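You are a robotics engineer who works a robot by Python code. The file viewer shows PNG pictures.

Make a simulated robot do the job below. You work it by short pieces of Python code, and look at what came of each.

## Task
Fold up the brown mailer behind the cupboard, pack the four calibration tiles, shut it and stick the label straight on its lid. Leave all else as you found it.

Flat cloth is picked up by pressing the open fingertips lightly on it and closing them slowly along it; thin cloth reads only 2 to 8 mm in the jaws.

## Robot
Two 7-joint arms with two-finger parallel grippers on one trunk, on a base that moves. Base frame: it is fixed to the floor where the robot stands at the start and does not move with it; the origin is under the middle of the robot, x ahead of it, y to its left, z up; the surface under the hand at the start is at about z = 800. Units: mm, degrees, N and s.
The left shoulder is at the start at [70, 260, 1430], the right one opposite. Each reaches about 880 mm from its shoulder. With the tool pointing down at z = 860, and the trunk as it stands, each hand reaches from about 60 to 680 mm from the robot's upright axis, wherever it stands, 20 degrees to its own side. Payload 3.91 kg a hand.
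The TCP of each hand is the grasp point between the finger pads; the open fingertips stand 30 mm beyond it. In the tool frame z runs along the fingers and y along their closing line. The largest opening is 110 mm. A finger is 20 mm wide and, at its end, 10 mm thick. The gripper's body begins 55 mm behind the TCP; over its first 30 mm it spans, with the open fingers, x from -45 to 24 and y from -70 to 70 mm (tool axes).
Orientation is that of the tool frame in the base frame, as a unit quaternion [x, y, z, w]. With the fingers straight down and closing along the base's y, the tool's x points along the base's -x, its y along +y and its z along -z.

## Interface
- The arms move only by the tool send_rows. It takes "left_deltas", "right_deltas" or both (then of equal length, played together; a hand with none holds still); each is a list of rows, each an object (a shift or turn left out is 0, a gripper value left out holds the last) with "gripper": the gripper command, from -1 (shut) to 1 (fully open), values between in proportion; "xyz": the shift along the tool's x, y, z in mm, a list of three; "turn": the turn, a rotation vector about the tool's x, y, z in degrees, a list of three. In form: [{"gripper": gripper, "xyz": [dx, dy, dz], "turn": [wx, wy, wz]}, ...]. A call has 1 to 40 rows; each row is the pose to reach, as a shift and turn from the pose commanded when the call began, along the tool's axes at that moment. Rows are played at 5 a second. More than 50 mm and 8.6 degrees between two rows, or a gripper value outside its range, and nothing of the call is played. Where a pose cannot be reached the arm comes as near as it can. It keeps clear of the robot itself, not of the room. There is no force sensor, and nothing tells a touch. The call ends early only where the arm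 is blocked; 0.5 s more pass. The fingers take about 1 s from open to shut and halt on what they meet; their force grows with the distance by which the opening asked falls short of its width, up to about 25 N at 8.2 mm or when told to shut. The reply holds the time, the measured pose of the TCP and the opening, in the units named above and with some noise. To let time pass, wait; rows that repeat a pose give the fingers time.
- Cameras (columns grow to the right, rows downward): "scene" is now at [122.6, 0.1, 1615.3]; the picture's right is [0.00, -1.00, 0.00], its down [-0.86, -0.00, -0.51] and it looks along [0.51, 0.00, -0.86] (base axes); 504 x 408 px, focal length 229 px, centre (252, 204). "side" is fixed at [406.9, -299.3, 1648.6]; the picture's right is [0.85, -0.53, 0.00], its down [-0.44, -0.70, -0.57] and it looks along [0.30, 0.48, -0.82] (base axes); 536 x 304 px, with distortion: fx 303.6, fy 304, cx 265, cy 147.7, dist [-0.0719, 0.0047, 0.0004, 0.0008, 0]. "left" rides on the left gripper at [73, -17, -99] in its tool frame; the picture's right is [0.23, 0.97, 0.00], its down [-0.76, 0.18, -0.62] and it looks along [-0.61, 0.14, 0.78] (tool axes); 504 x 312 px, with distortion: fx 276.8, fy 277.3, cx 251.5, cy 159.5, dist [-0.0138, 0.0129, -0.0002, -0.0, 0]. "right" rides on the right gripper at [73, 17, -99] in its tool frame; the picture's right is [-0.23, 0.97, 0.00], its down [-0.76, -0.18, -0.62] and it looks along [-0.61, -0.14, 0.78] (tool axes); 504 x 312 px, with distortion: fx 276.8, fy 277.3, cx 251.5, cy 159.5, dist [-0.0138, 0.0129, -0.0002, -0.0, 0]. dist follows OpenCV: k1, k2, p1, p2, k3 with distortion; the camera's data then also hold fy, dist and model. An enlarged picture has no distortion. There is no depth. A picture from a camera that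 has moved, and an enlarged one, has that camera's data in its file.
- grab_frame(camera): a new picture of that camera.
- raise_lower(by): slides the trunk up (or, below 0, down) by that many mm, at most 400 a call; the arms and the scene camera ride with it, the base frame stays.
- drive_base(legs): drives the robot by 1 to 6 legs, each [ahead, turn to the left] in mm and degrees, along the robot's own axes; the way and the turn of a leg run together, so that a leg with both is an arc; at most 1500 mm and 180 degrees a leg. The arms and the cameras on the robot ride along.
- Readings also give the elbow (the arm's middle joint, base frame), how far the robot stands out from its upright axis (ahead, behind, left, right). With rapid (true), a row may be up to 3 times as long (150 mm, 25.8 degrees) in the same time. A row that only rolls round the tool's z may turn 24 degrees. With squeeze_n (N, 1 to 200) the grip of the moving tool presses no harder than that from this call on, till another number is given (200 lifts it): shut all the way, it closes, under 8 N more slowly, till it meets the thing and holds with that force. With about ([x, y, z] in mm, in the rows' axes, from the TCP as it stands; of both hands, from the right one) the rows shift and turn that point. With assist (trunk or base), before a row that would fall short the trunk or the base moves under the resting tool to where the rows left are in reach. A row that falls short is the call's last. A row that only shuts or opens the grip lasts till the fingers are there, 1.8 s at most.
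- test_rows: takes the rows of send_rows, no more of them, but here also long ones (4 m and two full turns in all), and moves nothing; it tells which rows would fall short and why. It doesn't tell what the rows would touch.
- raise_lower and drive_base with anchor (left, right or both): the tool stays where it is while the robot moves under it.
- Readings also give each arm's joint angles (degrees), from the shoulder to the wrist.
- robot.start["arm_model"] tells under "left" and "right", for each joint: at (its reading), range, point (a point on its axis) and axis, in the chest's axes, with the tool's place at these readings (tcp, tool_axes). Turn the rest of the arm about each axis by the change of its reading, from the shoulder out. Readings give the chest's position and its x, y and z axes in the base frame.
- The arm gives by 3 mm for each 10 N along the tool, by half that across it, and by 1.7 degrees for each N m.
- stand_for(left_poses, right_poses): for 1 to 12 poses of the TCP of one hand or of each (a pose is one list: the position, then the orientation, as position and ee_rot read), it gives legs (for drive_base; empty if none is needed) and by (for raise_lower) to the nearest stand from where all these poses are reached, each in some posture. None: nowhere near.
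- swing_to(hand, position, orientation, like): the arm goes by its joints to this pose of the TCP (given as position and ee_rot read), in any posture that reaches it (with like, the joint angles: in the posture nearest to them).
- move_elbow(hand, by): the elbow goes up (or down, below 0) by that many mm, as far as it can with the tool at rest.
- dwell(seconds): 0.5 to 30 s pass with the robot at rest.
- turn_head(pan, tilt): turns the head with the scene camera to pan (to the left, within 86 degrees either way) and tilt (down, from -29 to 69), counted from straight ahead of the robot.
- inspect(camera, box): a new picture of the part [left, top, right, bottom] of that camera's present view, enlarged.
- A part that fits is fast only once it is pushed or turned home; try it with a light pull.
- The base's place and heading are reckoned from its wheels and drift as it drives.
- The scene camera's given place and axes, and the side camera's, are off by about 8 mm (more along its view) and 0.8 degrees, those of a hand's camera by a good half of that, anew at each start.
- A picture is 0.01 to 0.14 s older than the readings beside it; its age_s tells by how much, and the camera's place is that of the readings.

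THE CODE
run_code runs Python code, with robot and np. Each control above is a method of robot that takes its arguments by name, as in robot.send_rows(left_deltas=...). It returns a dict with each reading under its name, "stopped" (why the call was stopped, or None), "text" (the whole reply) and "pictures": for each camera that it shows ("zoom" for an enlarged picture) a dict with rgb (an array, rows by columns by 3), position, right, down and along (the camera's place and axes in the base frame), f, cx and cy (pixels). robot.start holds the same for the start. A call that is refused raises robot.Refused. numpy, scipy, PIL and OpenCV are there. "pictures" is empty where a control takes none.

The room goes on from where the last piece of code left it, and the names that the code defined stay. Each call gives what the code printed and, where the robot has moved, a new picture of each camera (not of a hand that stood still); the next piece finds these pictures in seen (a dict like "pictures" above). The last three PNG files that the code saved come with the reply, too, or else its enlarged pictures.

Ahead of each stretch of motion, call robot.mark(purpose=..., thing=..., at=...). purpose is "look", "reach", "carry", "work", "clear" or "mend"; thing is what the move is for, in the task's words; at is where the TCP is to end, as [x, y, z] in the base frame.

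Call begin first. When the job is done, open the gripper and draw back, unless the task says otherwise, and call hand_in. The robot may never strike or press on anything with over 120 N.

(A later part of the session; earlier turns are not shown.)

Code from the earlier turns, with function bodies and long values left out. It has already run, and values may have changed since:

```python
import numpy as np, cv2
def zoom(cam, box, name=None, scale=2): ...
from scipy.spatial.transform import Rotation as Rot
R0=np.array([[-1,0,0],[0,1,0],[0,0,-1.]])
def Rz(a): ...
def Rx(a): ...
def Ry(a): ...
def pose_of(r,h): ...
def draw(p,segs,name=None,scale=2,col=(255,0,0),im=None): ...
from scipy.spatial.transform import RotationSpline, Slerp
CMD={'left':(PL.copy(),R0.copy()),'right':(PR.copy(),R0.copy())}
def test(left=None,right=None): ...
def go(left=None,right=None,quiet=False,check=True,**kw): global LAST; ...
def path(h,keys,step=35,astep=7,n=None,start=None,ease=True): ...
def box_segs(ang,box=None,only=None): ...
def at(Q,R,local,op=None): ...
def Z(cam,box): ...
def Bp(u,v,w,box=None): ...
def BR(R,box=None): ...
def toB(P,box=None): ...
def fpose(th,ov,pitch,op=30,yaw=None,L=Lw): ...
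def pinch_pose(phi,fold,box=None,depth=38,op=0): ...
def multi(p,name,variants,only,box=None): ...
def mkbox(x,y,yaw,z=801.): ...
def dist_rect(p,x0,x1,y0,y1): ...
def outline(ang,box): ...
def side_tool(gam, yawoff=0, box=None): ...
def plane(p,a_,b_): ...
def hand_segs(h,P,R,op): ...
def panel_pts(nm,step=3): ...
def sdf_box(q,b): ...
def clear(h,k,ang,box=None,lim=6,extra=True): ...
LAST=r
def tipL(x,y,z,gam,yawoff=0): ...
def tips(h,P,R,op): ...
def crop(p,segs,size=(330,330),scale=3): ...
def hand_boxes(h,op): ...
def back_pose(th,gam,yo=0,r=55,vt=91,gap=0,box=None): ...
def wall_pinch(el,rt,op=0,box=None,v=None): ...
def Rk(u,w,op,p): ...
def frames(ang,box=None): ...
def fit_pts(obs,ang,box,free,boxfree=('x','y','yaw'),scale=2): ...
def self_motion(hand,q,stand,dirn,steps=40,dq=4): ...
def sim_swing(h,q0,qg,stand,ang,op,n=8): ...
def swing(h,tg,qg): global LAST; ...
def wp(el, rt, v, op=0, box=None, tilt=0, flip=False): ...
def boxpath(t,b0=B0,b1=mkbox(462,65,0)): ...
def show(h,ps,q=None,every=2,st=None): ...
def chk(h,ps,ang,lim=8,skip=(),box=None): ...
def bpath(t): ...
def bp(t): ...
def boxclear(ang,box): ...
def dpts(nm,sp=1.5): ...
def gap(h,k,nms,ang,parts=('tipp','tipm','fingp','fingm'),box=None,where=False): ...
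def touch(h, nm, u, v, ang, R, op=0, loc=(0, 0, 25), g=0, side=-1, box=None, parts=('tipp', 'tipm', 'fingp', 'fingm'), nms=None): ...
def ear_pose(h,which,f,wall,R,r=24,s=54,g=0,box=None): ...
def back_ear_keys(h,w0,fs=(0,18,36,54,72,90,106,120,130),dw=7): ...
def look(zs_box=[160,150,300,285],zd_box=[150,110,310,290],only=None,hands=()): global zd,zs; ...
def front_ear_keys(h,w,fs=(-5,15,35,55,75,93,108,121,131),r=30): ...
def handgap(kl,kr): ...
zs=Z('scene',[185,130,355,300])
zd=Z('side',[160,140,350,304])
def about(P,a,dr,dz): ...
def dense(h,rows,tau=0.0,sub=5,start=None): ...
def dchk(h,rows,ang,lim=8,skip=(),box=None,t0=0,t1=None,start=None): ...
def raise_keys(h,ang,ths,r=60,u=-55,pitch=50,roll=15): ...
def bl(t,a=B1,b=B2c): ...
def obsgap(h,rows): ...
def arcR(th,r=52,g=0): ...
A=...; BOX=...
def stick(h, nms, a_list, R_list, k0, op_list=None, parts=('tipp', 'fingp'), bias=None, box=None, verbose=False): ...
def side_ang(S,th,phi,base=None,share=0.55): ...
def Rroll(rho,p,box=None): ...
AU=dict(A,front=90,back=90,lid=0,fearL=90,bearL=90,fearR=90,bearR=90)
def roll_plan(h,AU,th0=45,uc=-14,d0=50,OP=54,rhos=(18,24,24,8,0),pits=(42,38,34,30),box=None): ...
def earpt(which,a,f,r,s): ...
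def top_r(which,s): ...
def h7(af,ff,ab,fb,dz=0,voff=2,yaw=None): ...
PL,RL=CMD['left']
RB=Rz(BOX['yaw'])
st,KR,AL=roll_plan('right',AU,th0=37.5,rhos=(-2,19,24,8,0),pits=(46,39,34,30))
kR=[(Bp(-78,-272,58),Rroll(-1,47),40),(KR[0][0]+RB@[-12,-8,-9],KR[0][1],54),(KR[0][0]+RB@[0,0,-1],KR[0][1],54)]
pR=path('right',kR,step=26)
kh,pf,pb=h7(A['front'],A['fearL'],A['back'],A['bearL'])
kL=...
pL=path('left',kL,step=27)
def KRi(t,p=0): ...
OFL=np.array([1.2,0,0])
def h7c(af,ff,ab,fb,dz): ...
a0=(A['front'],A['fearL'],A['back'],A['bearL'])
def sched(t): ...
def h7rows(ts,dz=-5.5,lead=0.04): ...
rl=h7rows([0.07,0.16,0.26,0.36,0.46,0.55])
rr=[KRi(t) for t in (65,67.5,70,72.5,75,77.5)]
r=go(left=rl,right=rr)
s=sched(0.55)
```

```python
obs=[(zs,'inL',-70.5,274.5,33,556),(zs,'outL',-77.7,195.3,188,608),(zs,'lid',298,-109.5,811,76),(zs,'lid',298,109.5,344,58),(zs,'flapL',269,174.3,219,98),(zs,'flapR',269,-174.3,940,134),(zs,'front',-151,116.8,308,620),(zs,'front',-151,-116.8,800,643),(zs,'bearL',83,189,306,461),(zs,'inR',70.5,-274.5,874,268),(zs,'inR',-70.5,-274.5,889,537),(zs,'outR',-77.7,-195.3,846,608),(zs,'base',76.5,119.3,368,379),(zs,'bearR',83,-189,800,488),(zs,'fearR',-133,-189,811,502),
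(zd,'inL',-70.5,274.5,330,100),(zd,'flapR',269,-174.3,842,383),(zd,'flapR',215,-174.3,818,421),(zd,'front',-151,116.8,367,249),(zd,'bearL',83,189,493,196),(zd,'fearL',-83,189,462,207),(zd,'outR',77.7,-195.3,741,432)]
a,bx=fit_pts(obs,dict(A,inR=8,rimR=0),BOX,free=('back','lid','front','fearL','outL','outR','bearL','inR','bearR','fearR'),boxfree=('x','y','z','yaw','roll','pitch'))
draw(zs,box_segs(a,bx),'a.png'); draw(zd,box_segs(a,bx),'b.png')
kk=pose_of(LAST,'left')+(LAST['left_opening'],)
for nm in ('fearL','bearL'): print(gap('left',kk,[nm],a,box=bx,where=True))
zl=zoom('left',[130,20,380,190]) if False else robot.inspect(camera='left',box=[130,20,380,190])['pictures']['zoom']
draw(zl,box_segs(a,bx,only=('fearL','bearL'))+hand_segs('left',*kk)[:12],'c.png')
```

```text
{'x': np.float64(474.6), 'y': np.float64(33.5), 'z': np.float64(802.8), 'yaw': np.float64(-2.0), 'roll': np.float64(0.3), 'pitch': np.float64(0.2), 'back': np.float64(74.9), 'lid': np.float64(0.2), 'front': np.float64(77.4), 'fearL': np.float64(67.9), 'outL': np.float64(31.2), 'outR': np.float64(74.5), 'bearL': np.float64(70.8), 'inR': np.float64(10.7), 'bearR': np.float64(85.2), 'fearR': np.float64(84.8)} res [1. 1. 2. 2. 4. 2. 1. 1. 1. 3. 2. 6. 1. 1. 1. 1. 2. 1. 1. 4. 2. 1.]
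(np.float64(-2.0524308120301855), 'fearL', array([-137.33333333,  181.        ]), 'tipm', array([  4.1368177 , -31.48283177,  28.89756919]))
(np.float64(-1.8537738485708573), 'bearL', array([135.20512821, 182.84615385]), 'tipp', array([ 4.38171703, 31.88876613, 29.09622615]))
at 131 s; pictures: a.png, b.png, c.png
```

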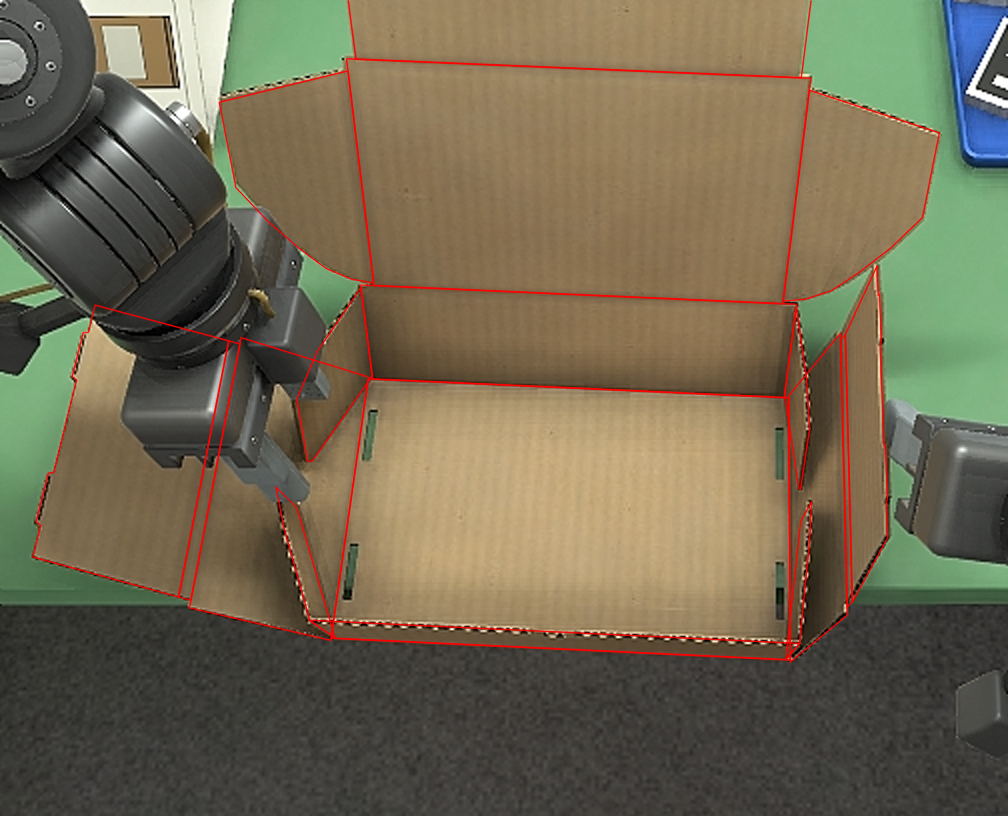

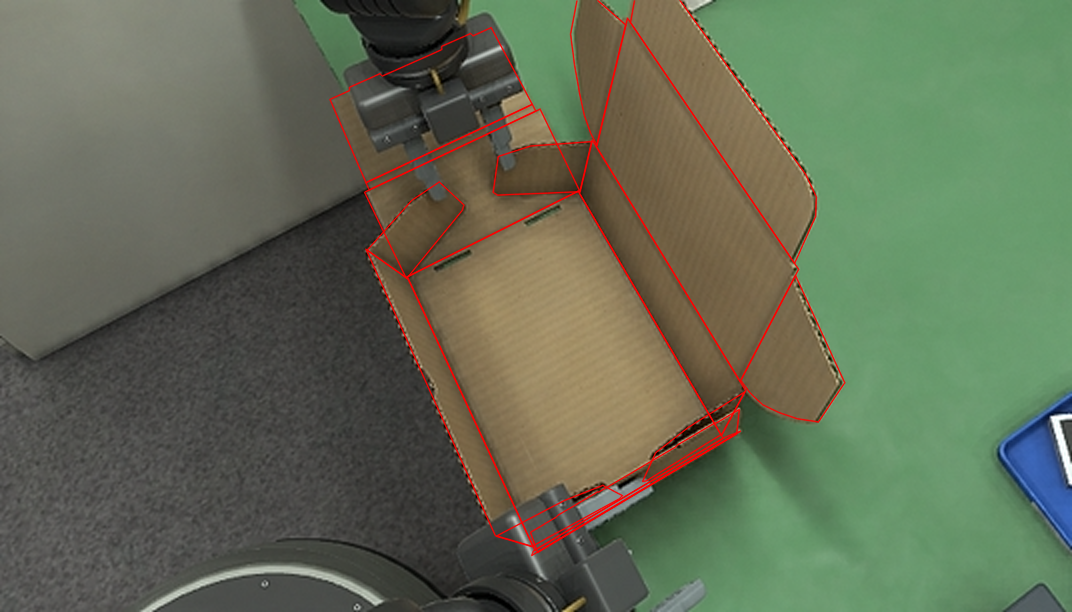

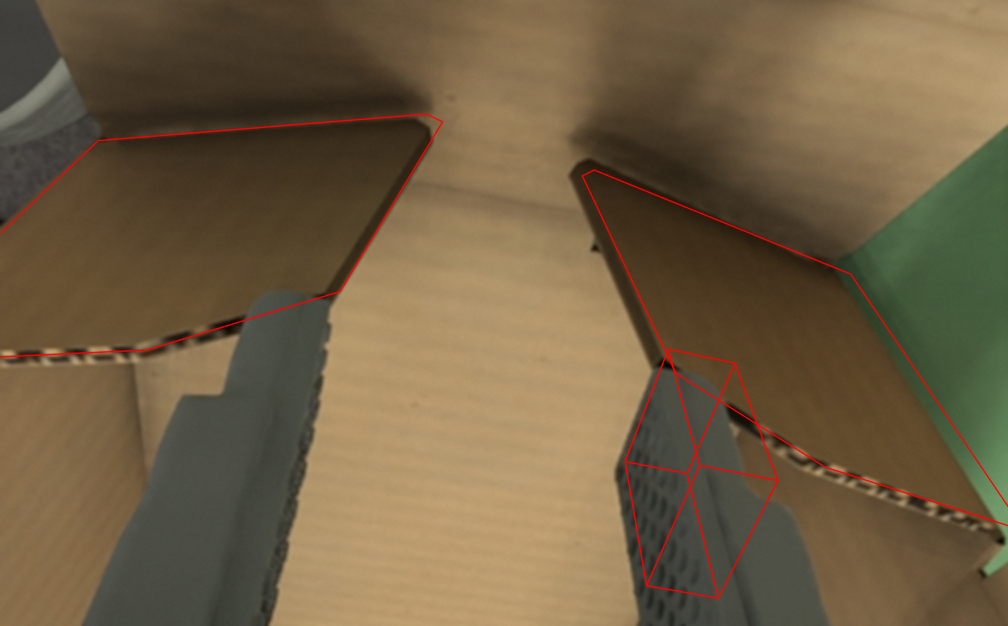

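```python
BOX=mkbox(474.6,33.5,-2.0); A=dict(a)
st,KR,AL=roll_plan('right',AU,th0=37.5,rhos=(-2,19,24,8,0),pits=(46,39,34,30))
def h7b(af,ff,sf,ab,fb,sb,tilt,dz,xo=3):
    pf=earpt('front',af,ff,top_r('front',sf),sf); pb=earpt('back',ab,fb,top_r('back',sb),sb)
    c=(pf+pb)/2; d=pb-pf; op=np.hypot(d[0],d[1])-18; yw=np.degrees(np.arctan2(d[1],d[0]))
    R=BR(Rz(yw)@Rx(-tilt)@Rz(-90)@R0)
    return at(Bp(c[0],c[1],c[2]+dz),R,[xo,0,30],op)
s0=np.array([77.4,68,64,75,71,66,11,-3.2,4]); s1=np.array([90,89,56,90,89,56,23,-7,3])
k=h7b(*s0); print('model now',k[0].round(1),round(k[2],1),'cmd',CMD['left'][0].round(1),np.degrees(Rot.from_matrix(k[1]@CMD['left'][1].T).as_rotvec()).round(1))
off0=CMD['left'][0]-k[0]
rl=[]
for t in (0.1,0.24,0.4,0.56,0.72,0.87,1):
    w=np.array([t,1-(1-t)**1.6,1-(1-t)**2,t,1-(1-t)**1.6,1-(1-t)**2,1-(1-t)**2.5,t,t]); k=h7b(*(s0+(s1-s0)*w)); rl.append((k[0]+off0*(1-t)*[1,1,0.6],k[1],min(k[2],47)))
print([(toB(k[0]).round(1),round(k[2])) for k in rl])
rr=[KRi(*s) for s in ((77.5,0),(80,0),(82.5,0),(85,0),(90,0),(90,5),(90,10))]
print(toB(CMD['right'][0]).round(0),[toB(k[0]).round(0) for k in rr])
print(clear('left',rl[-1],dict(AU,outL=31),lim=14),test(left=rl,right=rr))
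```

```text
model now [479.4 174.7 900.7] 45.4 cmd [478.2 172.  898.4] [ 0.  -0.  -0.1]
[(array([ -0.8, 136.6,  97.6]), 43), (array([ -0.4, 134.2,  96.3]), 41), (array([ -0.2, 131.7,  94.6]), 38), (array([ -0. , 129.6,  92.6]), 34), (array([  0. , 128. ,  90.5]), 31), (array([  0. , 126.9,  88.4]), 27), (array([ -0. , 126.7,  86.4]), 23)]
[ -23. -192.  150.] [array([ -26., -196.,  150.]), array([ -26., -189.,  150.]), array([ -26., -183.,  150.]), array([ -26., -176.,  150.]), array([ -25., -165.,  148.]), array([ -25., -160.,  148.]), array([ -25., -156.,  147.])]
['tipm/fearL -5', 'tipp/bearL -4'] every row is in reach
at 131 s; pictures: scene, side
```

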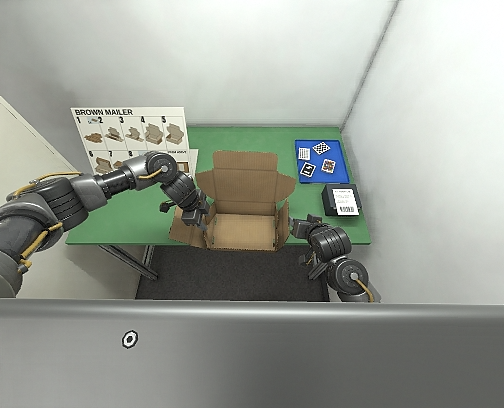

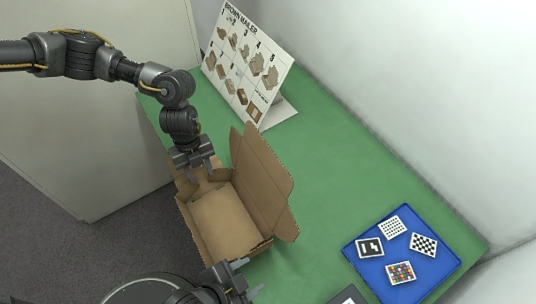

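```python
rr=[KRi(*s) for s in ((80,0),(82.5,0),(85,0),(87.5,0),(90,0),(90,5),(90,10))]
r=go(left=rl[:4],right=rr[:4])
A.update(front=84.5,back=83.5,fearL=83,bearL=84,outR=83,inR=12,fearR=88,bearR=88)
look([170,160,300,275],[150,130,290,290])
kk=pose_of(LAST,'left')+(LAST['left_opening'],)
zl=robot.inspect(camera='left',box=[130,20,380,190])['pictures']['zoom']
draw(zl,box_segs(A,only=('fearL','bearL','outL')),'c.png');
```

```text
left at [479.1 162.8 903.5] off cmd [-0.  -0.2  9.9] rot off [-0.6 -0.6 -0.4] open 33.3 q [ 47.  31. -72.  80. -62. -16.  30.] elbow [ 326.  428. 1208.]
right at [ 441.8 -136.   951.5] off cmd [-1.6 -0.4  1.3] rot off [-0.3 -0.1 -0.3] open 54.0 q [ -8.  11. -26. 114.   4. -60.  34.] elbow [  46. -315. 1057.]
t 132.2 stopped None chest [-2.1, -0.0, 1431.8]
at 132 s; pictures: scene, right, left, side, a.png, b.png, c.png
```

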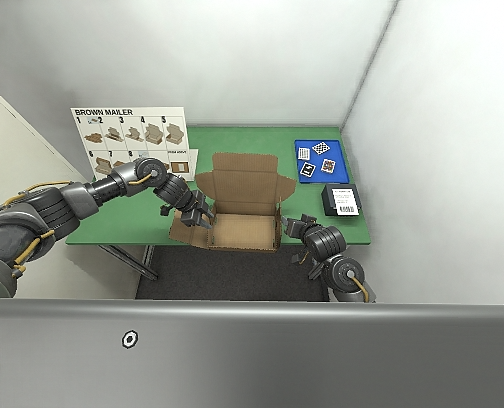

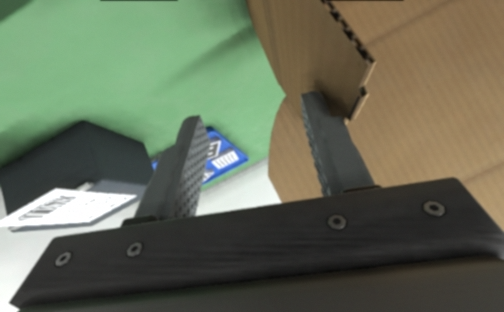

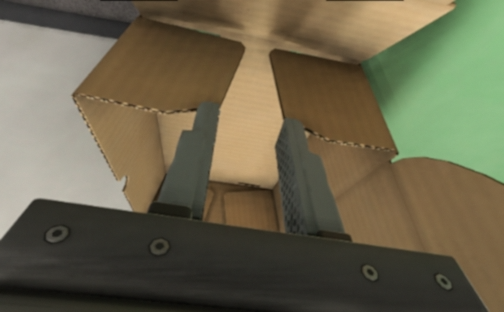

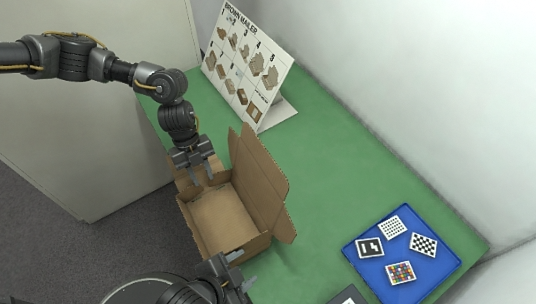

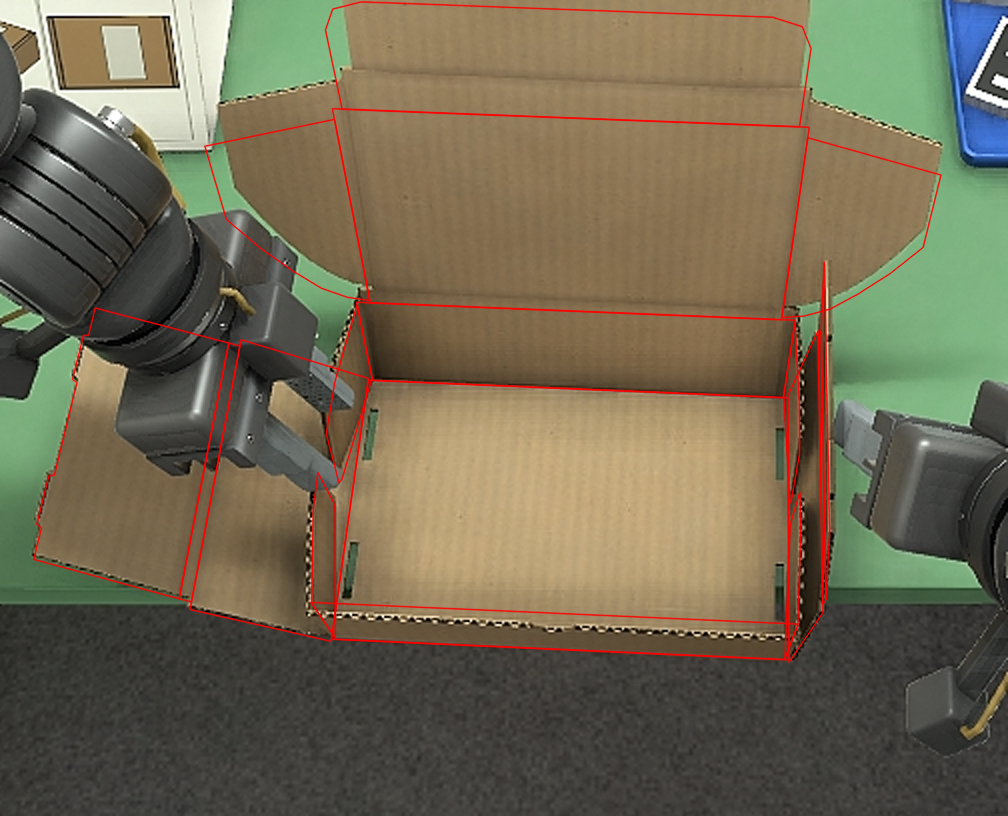

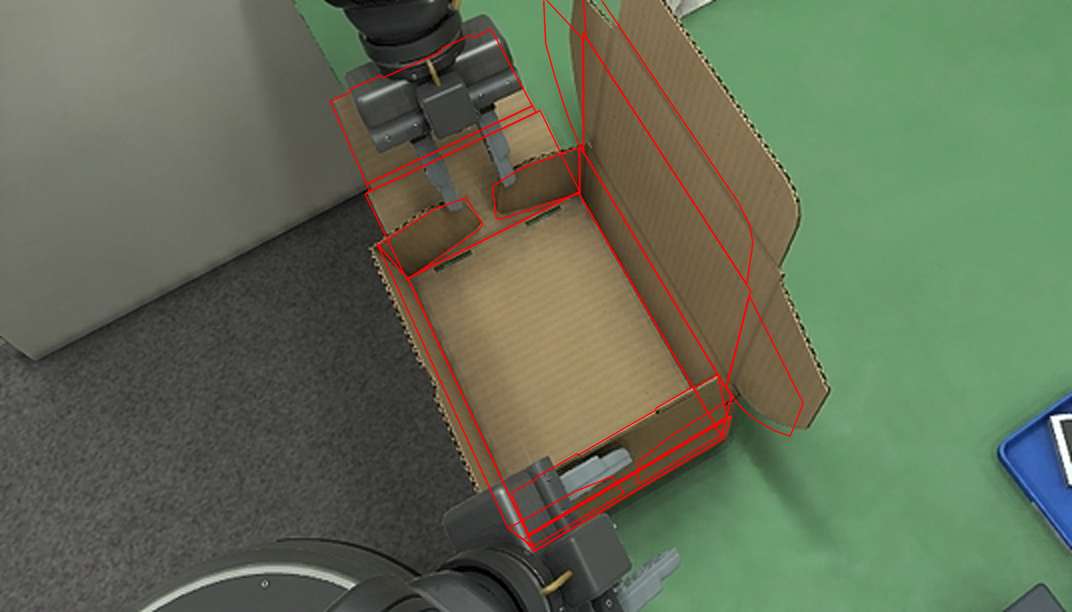

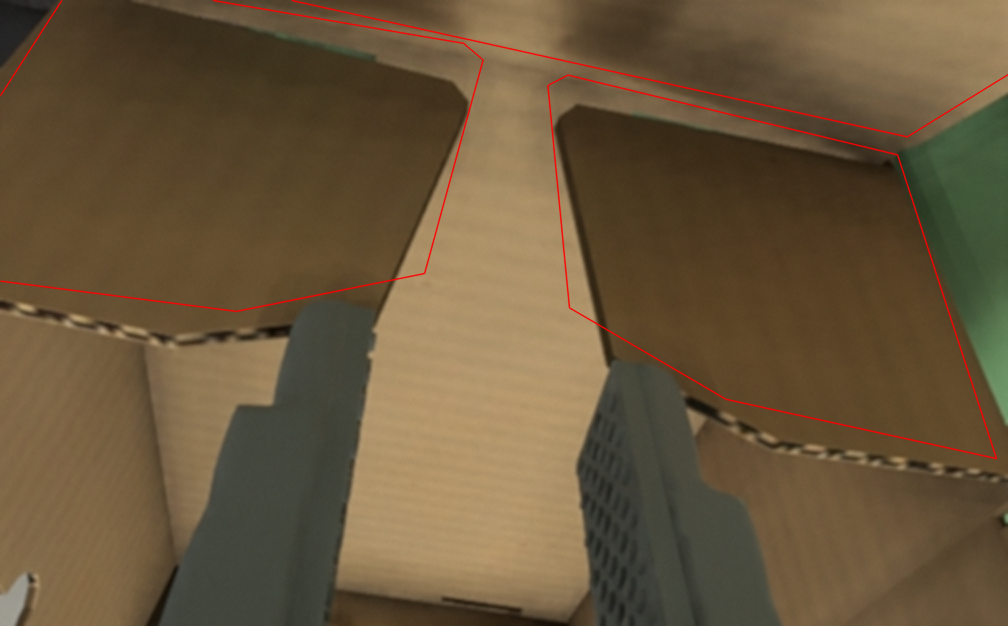

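```python
P0,R0L=CMD['left']; RB=Rz(BOX['yaw'])
def cpt(a_,f_,s=65,r_=60): return earpt('back',a_,f_,r_,s)
c0=cpt(78.7,84); rl=[]
for t in (0.15,0.35,0.57,0.8,1.0):
    c=cpt(78.7+11.3*t,84+5*t); cl=cpt(78.7+11.3*min(1,t+0.1),84+5*t)
    rl.append((P0+RB@[0,c[1]-c0[1],c[2]-c0[2]+2.5*t],R0L,33.3+2*(cl[0]-c0[0])))
print([(toB(k[0]).round(1),round(k[2],1)) for k in rl])
rr=[KRi(*s) for s in ((87.5,0),(90,0),(90,5),(90,10),(90,15))]
r=go(left=rl,right=rr)
A.update(front=90,back=90,fearL=89,bearL=89,outR=87,inR=16,fearR=90,bearR=90)
look([170,160,300,275],[150,130,290,290])
zl=robot.inspect(camera='left',box=[130,20,380,190])['pictures']['zoom']
draw(zl,box_segs(A,only=('fearL','bearL','outL')),'c.png');
```

```text
[(array([ -0. , 128.8,  91.5]), np.float64(26.2)), (array([ -0. , 127.6,  89.8]), np.float64(20.7)), (array([ -0. , 126.4,  87.8]), np.float64(14.8)), (array([ -0. , 125.1,  85.7]), np.float64(9.0)), (array([ -0. , 124. ,  83.6]), np.float64(6.6))]
left at [481.4 158.2 893.4] off cmd [2.5 0.8 8.8] rot off [-0.2 -0.4 -0.4] open 8.7 q [ 47.  29. -73.  78. -61. -16.  29.] elbow [ 329.  416. 1200.]
right at [ 444.7 -117.7  946.8] off cmd [ 0.  -1.   0.4] rot off [-0.2 -0.2 -0.2] open 54.1 q [ -7.   9. -26. 112.   2. -60.  36.] elbow [  52. -304. 1053.]
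t 135.1 stopped None chest [-2.7, -1.5, 1429.7]
at 135 s; pictures: scene, right, left, side, a.png, b.png, c.png
```

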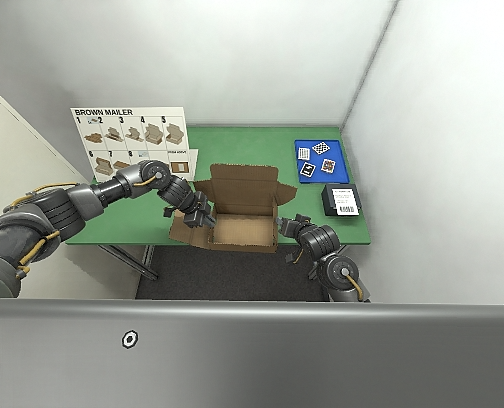

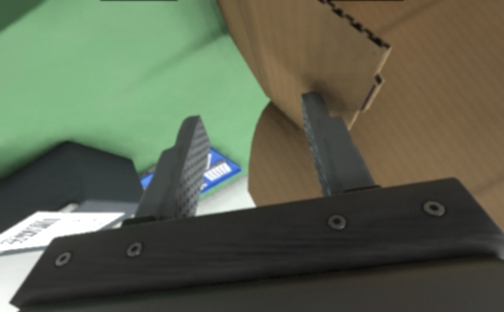

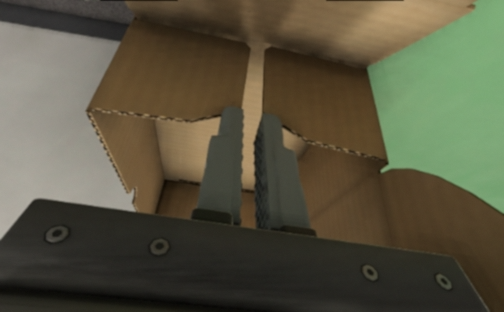

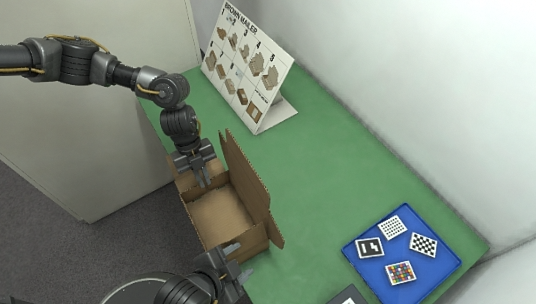

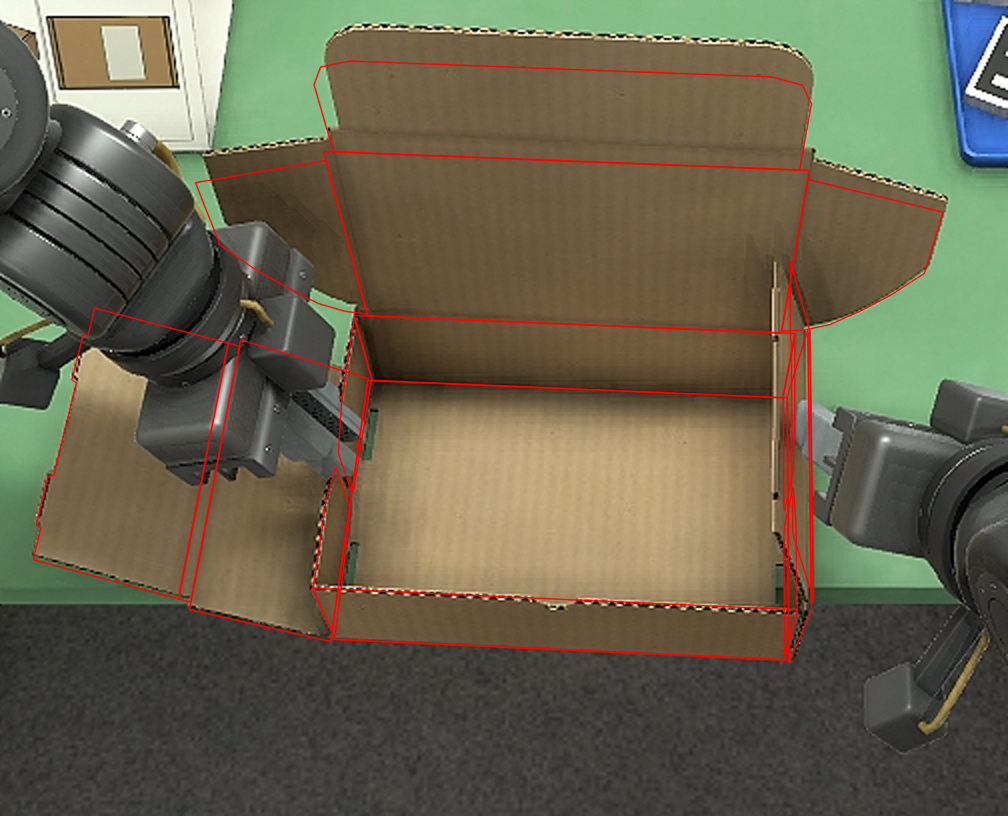

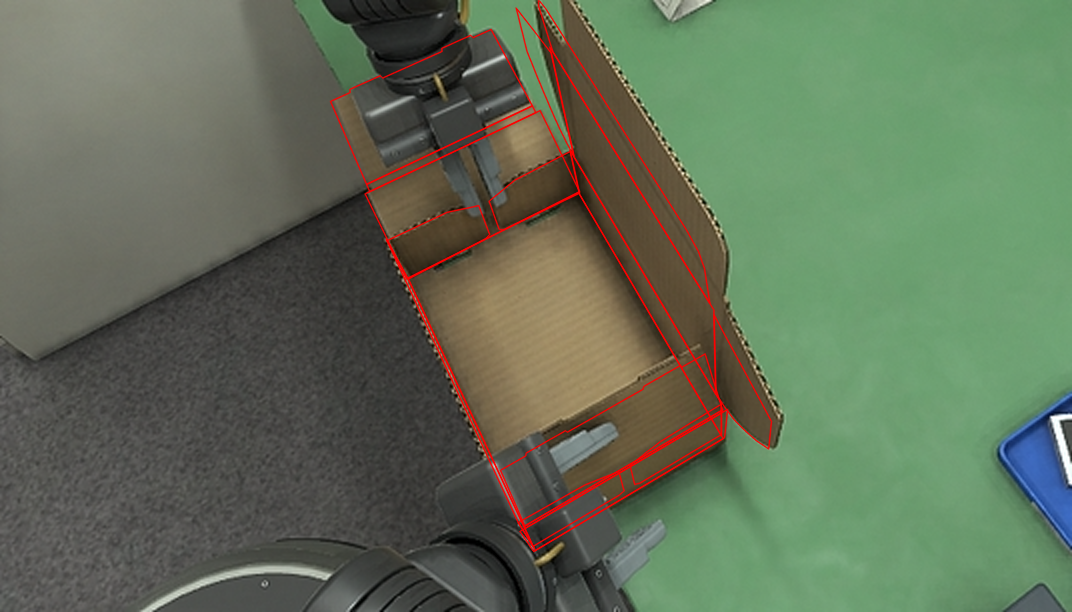

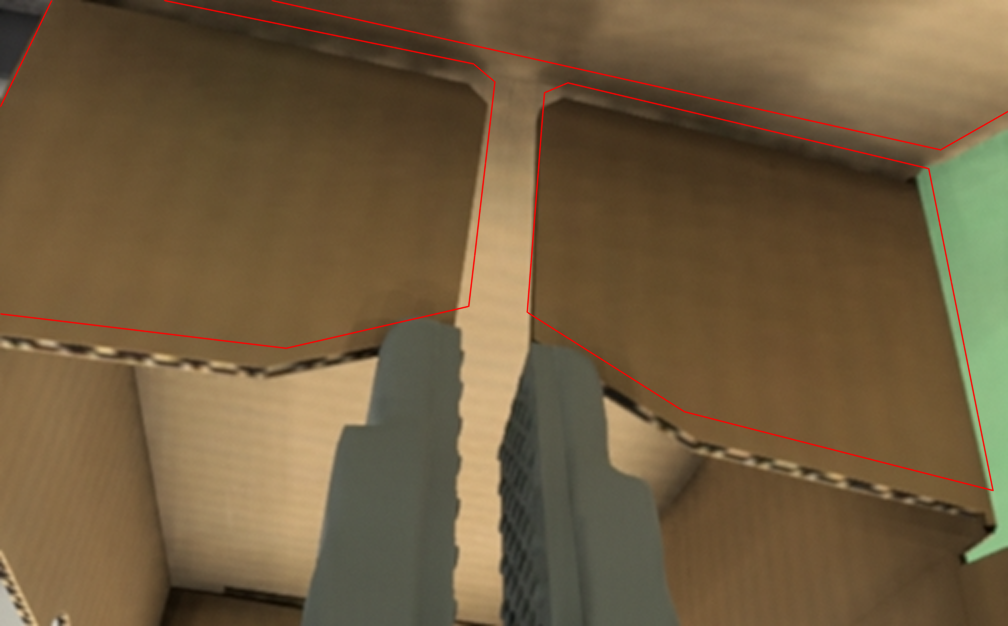

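```python
A.update(back=88,lid=-1)
rr=[KRi(90,p) for p in (25,40,55,70,85,100)]
print([(toB(k[0]).round(0),round(k[2])) for k in rr])
robot.mark(purpose='work',thing='right inner wall of the mailer',at=KR[-1][0].round(0).tolist())
r=go(right=rr)
A=side_ang('R',90,100,A)
look([200,175,320,275],[180,180,290,290])
```

```text
[(array([ -24., -143.,  142.]), 54), (array([ -24., -132.,  134.]), 54), (array([ -23., -123.,  124.]), 54), (array([ -23., -115.,  113.]), 51), (array([ -23., -110.,  103.]), 48), (array([ -22., -110.,   91.]), 50)]
left at [479.8 156.9 893.8] off cmd [ 0.9 -0.5  9.2] rot off [-0.5 -0.5 -0.4] open 9.3 q [ 46.  29. -73.  78. -61. -16.  29.] elbow [ 328.  420. 1201.]
right at [448.7 -77.4 892.2] off cmd [ 0.1 -2.1 -0.2] rot off [-0.  -0.1 -0.1] open 51.0 q [ -5.   4. -25. 100.  -6. -53.  42.] elbow [  61. -274. 1052.]
t 137.3 stopped None chest [-2.7, -1.7, 1429.2]
at 137 s; pictures: scene, right, side, a.png, b.png
```

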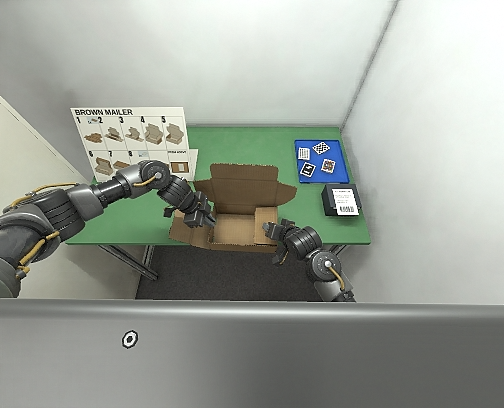

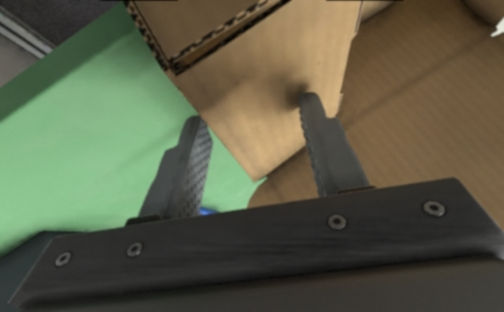

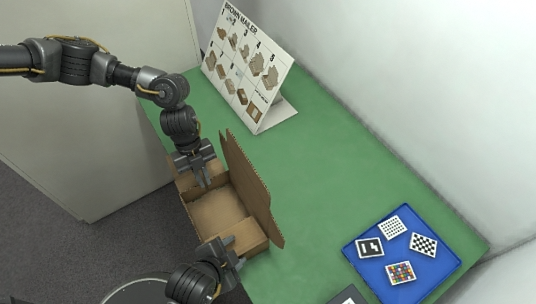

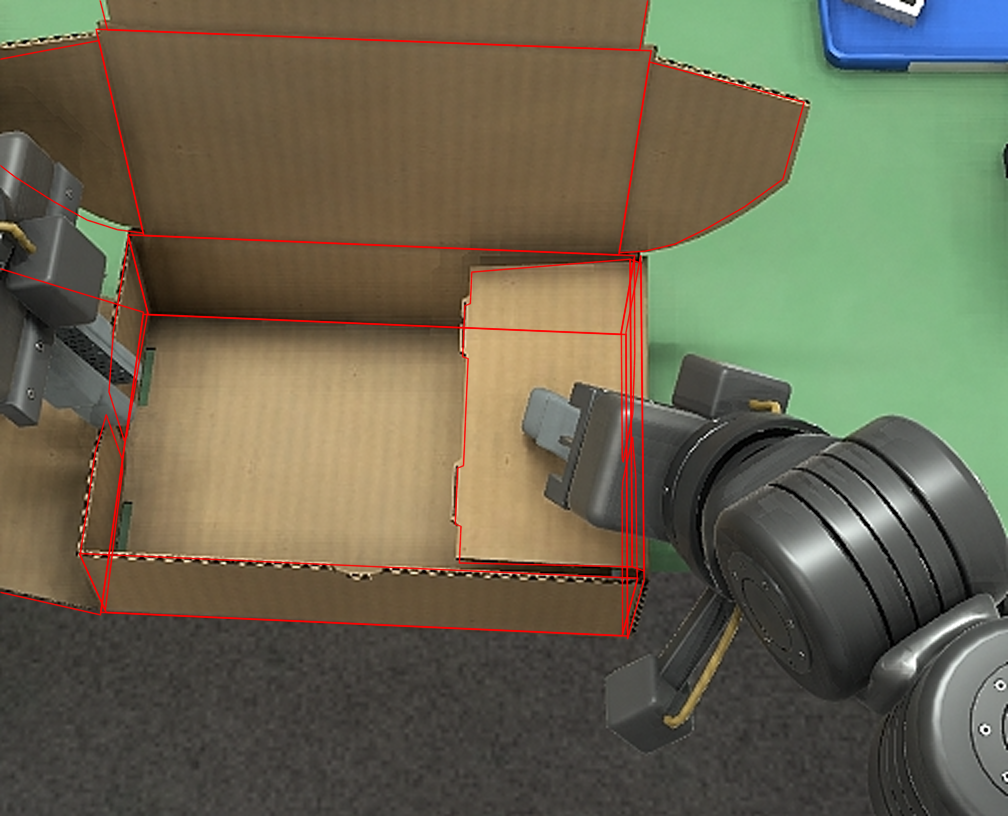

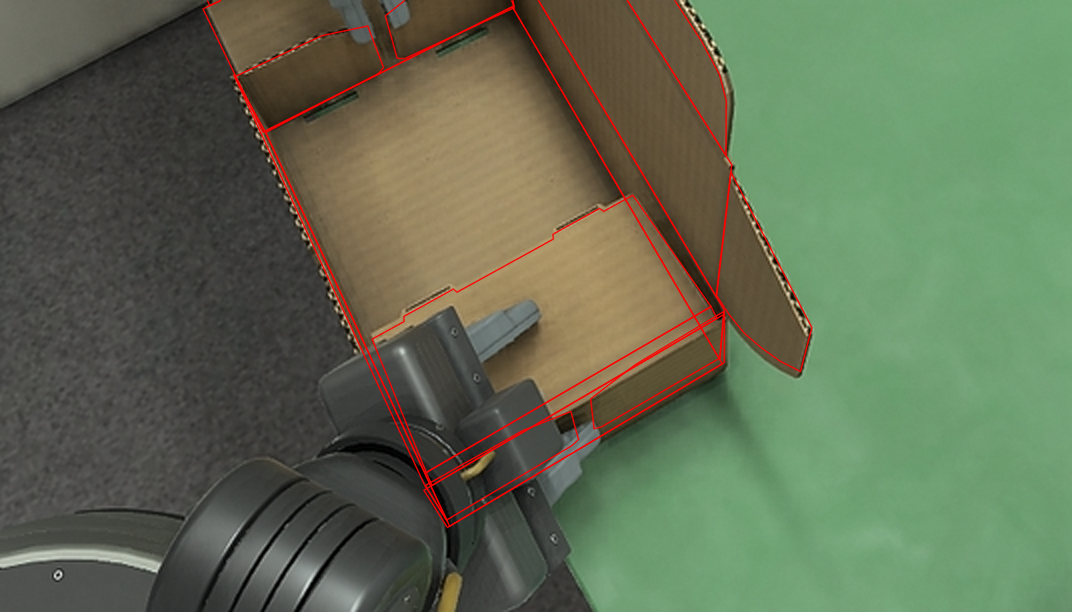

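```python
dv=RB@[0,-1.5,0]
ph=(110,122.5,135,147.5,160)
def KRp(p):
    i=[j for j,s in enumerate(st) if s[0]==90 and s[1]<=p+1e-6][-1]; j=min(i+1,len(st)-1); t=(p-st[i][1])/5
    return (KR[i][0]*(1-t)+KR[j][0]*t,Slerp([0,1],Rot.from_matrix([KR[i][1],KR[j][1]]))(t).as_matrix(),KR[i][2]*(1-t)+KR[j][2]*t)
rr=[(KRp(p)[0]+dv,KRp(p)[1],KRp(min(p+4,160))[2]) for p in ph]
print([(toB(k[0]).round(0),round(k[2])) for k in rr])
r=go(right=rr); print(r['text'][:400])
A=side_ang('R',90,160,A)
look([200,175,320,275],[180,180,290,290])
```

```text
[(array([ -22., -112.,   84.]), 48), (array([ -22., -112.,   79.]), 42), (array([ -21., -112.,   74.]), 35), (array([ -21., -113.,   70.]), 28), (array([ -21., -115.,   68.]), 22)]
left at [480.2 157.8 893.2] off cmd [1.3 0.4 8.6] rot off [-0.3 -0.5 -0.2] open 10.0 q [ 46.  29. -72.  78. -61. -16.  30.] elbow [ 328.  420. 1201.]
right at [449.7 -81.7 869.6] off cmd [-0.1 -0.8  0.7] rot off [ 0.3 -0.3  0.1] open 22.0 q [  2.   7. -43.  94.  22. -62.  27.] elbow [ 110. -290. 1053.]
t 139.7 stopped None chest [-2.7, -1.1, 1429.2]
t: 139.7
left_position: [480.2, 157.8, 893.2]
left_ee_rot: [0.713, 0.675, -0.134, 0.133]
left_opening: 10.0
left_joint angles: [46.5, 29.2, -72.5, 78.4, -61.1, -16.3, 29.5]
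left_elbow: [328.2, 419.9, 1200.7]
right_position: [449.7, -81.7, 869.6]
right_ee_rot: [0.035, 0.96, 0.065, 0.269]
right_opening: 22.0
right_joint angles: [2.3, 7.2, -43.2, 94.1, 22.1, -61.7, 27.0]
right_elbow: [110.4, -290.3,
at 140 s; pictures: scene, right, side, a.png, b.png
```

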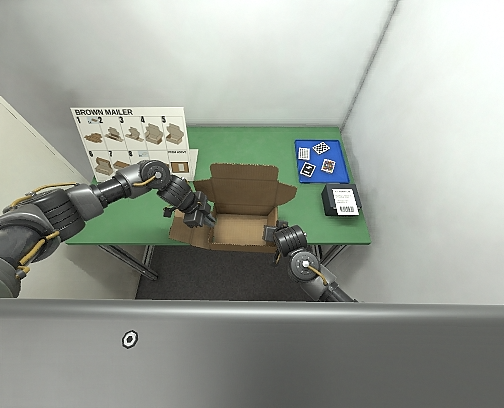

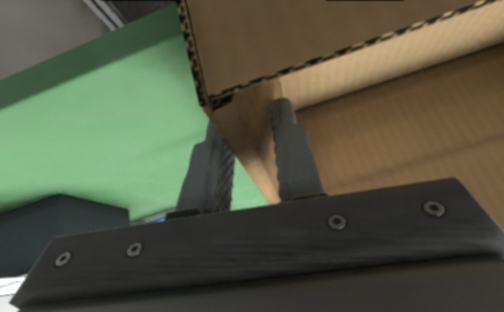

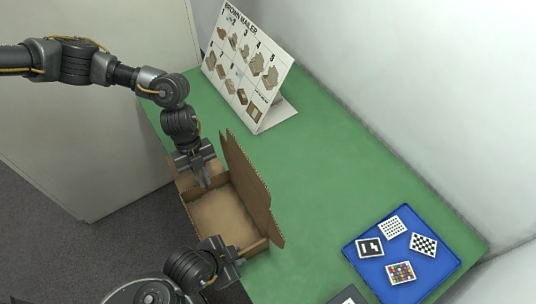

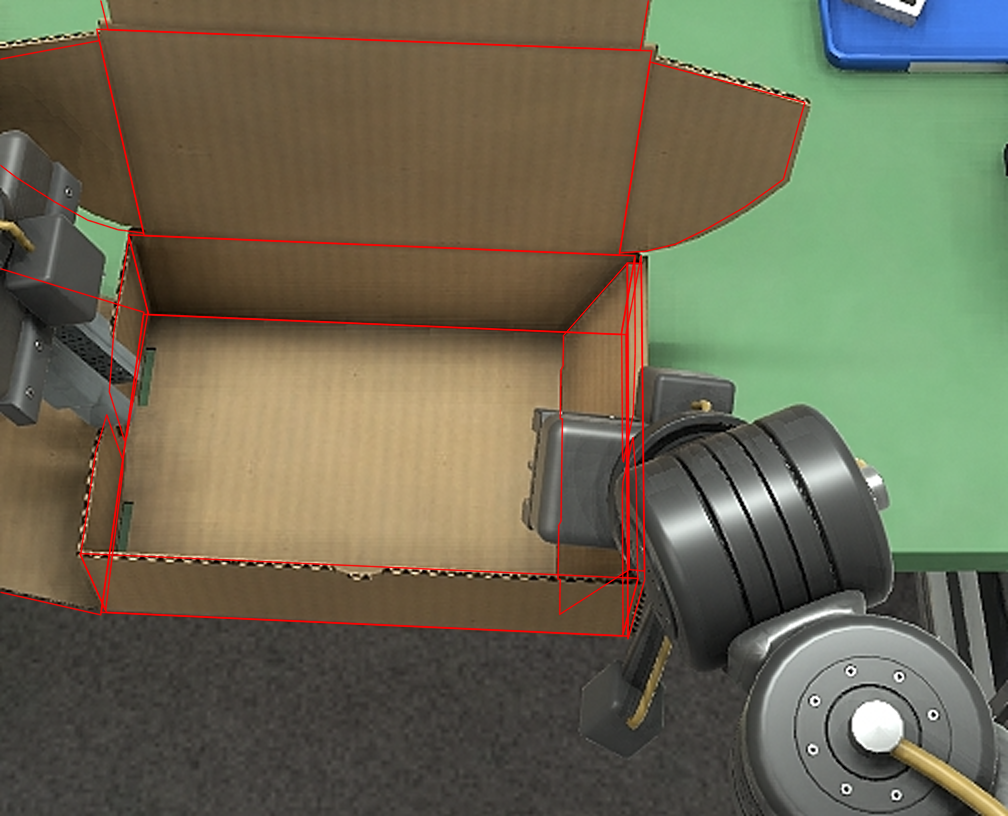

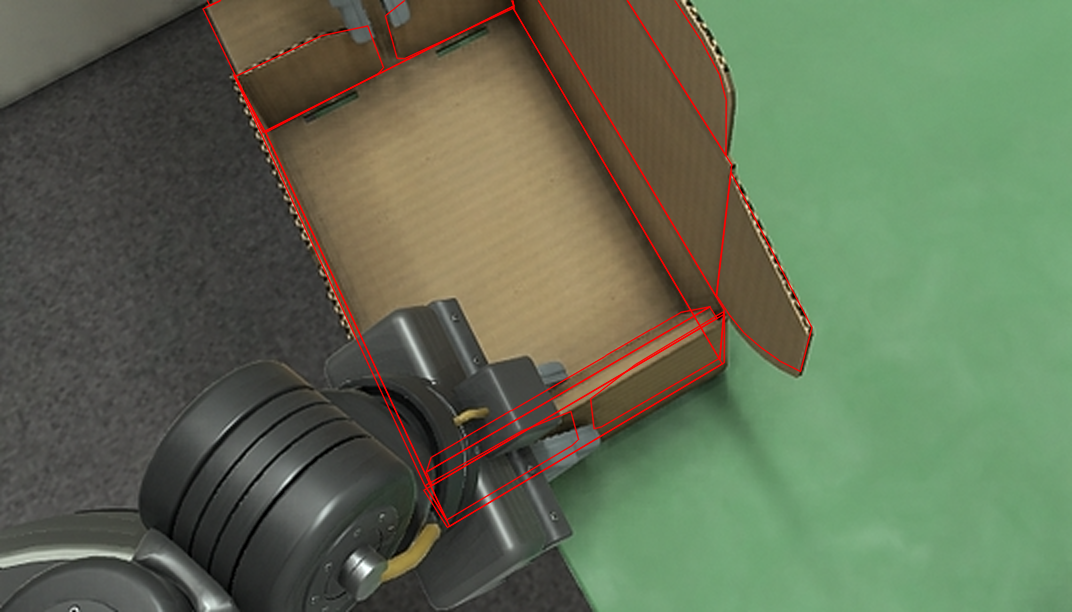

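```python
rr=[(Bp(-20,-115.5,60),Rroll(3,31),21),(Bp(-19,-116.5,52),Rroll(1,30),17),(Bp(-19,-117.5,49),Rroll(0,30),11),(Bp(-19,-117.8,49),Rroll(0,30),0),(Bp(-19,-117.8,49),Rroll(0,30),0)]
r=go(right=rr); print(r['text'][380:])
A=side_ang('R',90,180,A,share=0.5)
zs=Z('scene',[250,195,300,260]); zl=robot.inspect(camera='left',box=[140,140,350,240])['pictures']['zoom']; zr=robot.inspect(camera='right',box=[150,0,350,210])['pictures']['zoom']
```

```text
left at [480.1 158.4 893.1] off cmd [1.2 1.  8.5] rot off [-0.4 -0.7 -0.2] open 10.5 q [ 46.  29. -72.  78. -61. -16.  29.] elbow [ 327.  418. 1199.]
right at [449.9 -79.1 863.3] off cmd [-1.6  4.5 13.3] rot off [ 1.6 -1.   0.3] open 21.5 q [  7.   8. -53.  90.  34. -65.  23.] elbow [ 136. -286. 1056.]
t 141.8 stopped None chest [-4.5, 2.1, 1429.9]
ow: [136.5, -285.5, 1056.5]
right joints allow a turn about the tool's z of: [60.0, -360.0]
trunk travel left (down, up): [-941.0, -1.0]
robot x, y, heading: [-2.7, -0.6, -0.1]
stands out: [551.0, 284.0, 499.0, 359.0]
chest position: [-4.5, 2.1, 1429.9]
chest axes: [[1.0, 0.0, 0.0035], [0.0, 1.0, -0.0009], [-0.0035, 0.0009, 1.0]]
head pan, tilt: [0.2, 59.6]
at 142 s; pictures: scene, right, side, 565_zoom.png, 566_zoom.png, 567_zoom.png
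```

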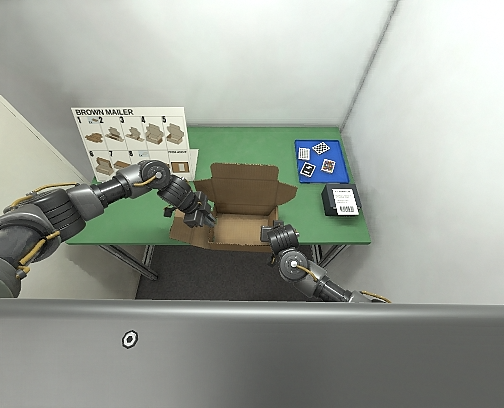

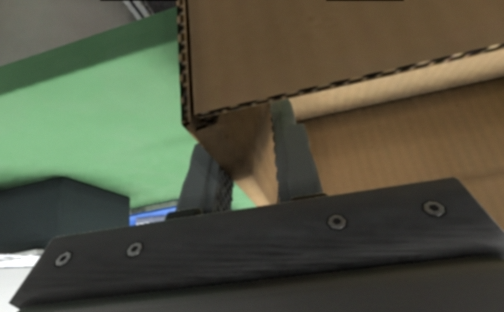

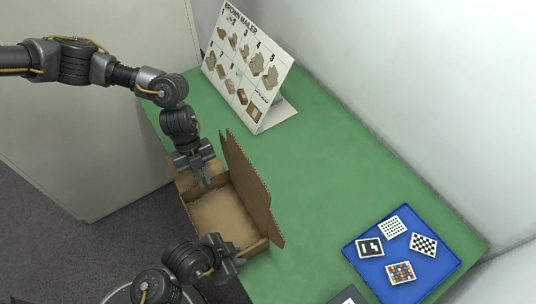

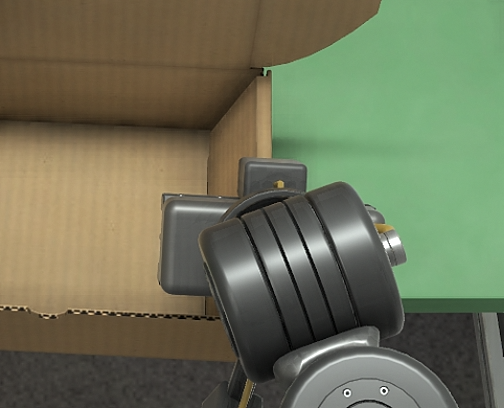

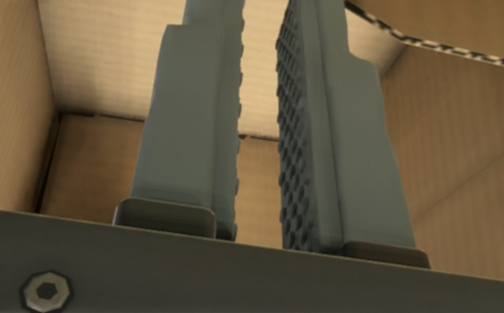

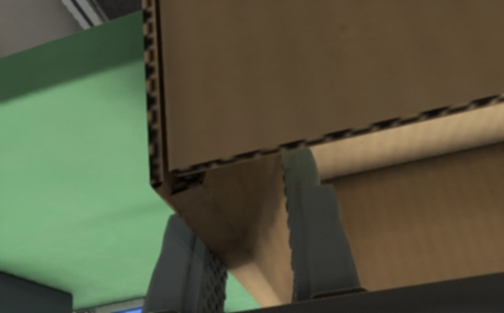

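```python
rr=[(Bp(-20,-116.5,57),Rroll(2,30),0),(Bp(-21,-118,64),Rroll(6,30),0),(Bp(-21,-120,66),Rroll(9,30),0),(Bp(-21,-120.5,66),Rroll(9,30),0)]
robot.mark(purpose='mend',thing='right inner wall of the mailer',at=rr[-1][0].round(0).tolist())
r=go(right=rr); print([l for l in r['text'].split('\n') if not l.startswith(('left','right','chest','t:','trunk','robot x','stands','head'))])
zs=Z('scene',[250,195,300,260]); zl=robot.inspect(camera='left',box=[140,140,350,240])['pictures']['zoom']; zr=robot.inspect(camera='right',box=[150,0,350,210])['pictures']['zoom']
```

```text
left at [480.  157.2 892.7] off cmd [ 1.1 -0.2  8.1] rot off [-0.3 -0.3 -0.2] open 10.7 q [ 46.  29. -72.  78. -61. -16.  29.] elbow [ 328.  420. 1203.]
right at [448.6 -86.1 866.2] off cmd [-0.8  0.1 -0.8] rot off [-0.4  0.1 -0.1] open 15.4 q [  1.   6. -40.  94.  19. -62.  27.] elbow [  99. -284. 1054.]
t 143.8 stopped None chest [-0.9, -0.1, 1429.2]
[]
at 144 s; pictures: scene, right, side, 571_zoom.png, 572_zoom.png, 573_zoom.png
```

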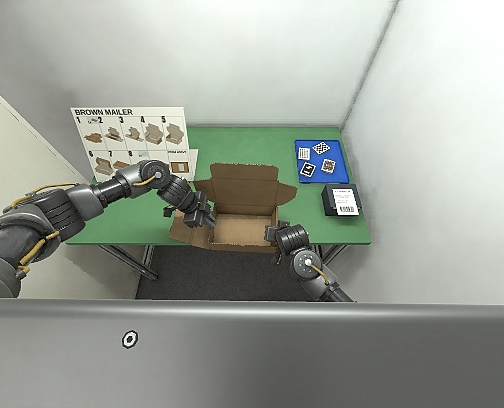

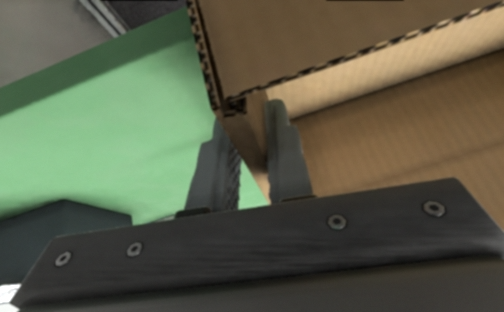

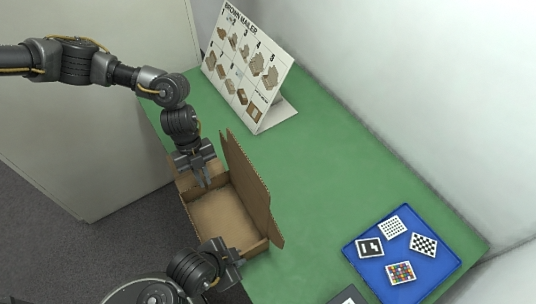

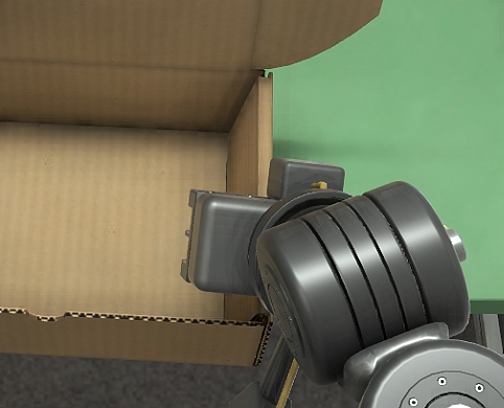

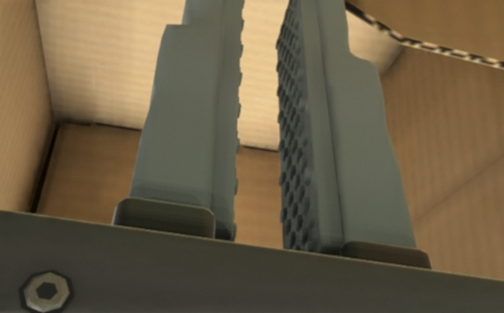

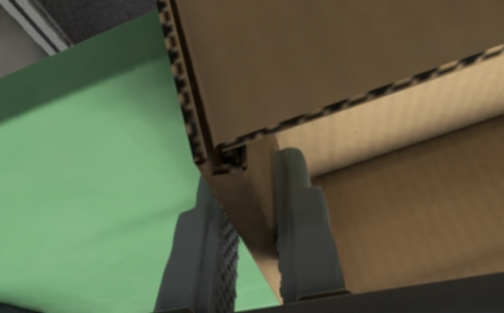

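```python
rr=[(Bp(-21,-119.2,67),Rroll(5,30),0),(Bp(-21,-118,67.5),Rroll(1,30),0),(Bp(-21,-117.4,67.5),Rroll(-1,30),0),(Bp(-21,-117.4,67.5),Rroll(-1,30),0)]
robot.mark(purpose='work',thing='right inner wall of the mailer',at=rr[-1][0].round(0).tolist())
def extra(r): print([l for l in r['text'].split('\n') if not l.startswith(('left','right','chest','t:','trunk','robot x','stands','head'))])
r=go(right=rr); extra(r)
zs=Z('scene',[250,195,300,260]); zl=robot.inspect(camera='left',box=[140,140,350,240])['pictures']['zoom']; zr=robot.inspect(camera='right',box=[150,0,350,210])['pictures']['zoom']
```

```text
left at [480.  157.2 892.6] off cmd [ 1.1 -0.2  8. ] rot off [-0.5 -0.6 -0. ] open 10.9 q [ 46.  29. -72.  78. -61. -16.  29.] elbow [ 325.  418. 1197.]
right at [449.5 -83.3 869.9] off cmd [-0.  -0.2  1.4] rot off [ 0.9 -0.2 -0. ] open 13.5 q [  9.   8. -57.  91.  39. -69.  21.] elbow [ 146. -291. 1059.]
t 145.6 stopped None chest [-1.3, -0.1, 1429.3]
[]
at 146 s; pictures: scene, right, side, 577_zoom.png, 578_zoom.png, 579_zoom.png
```

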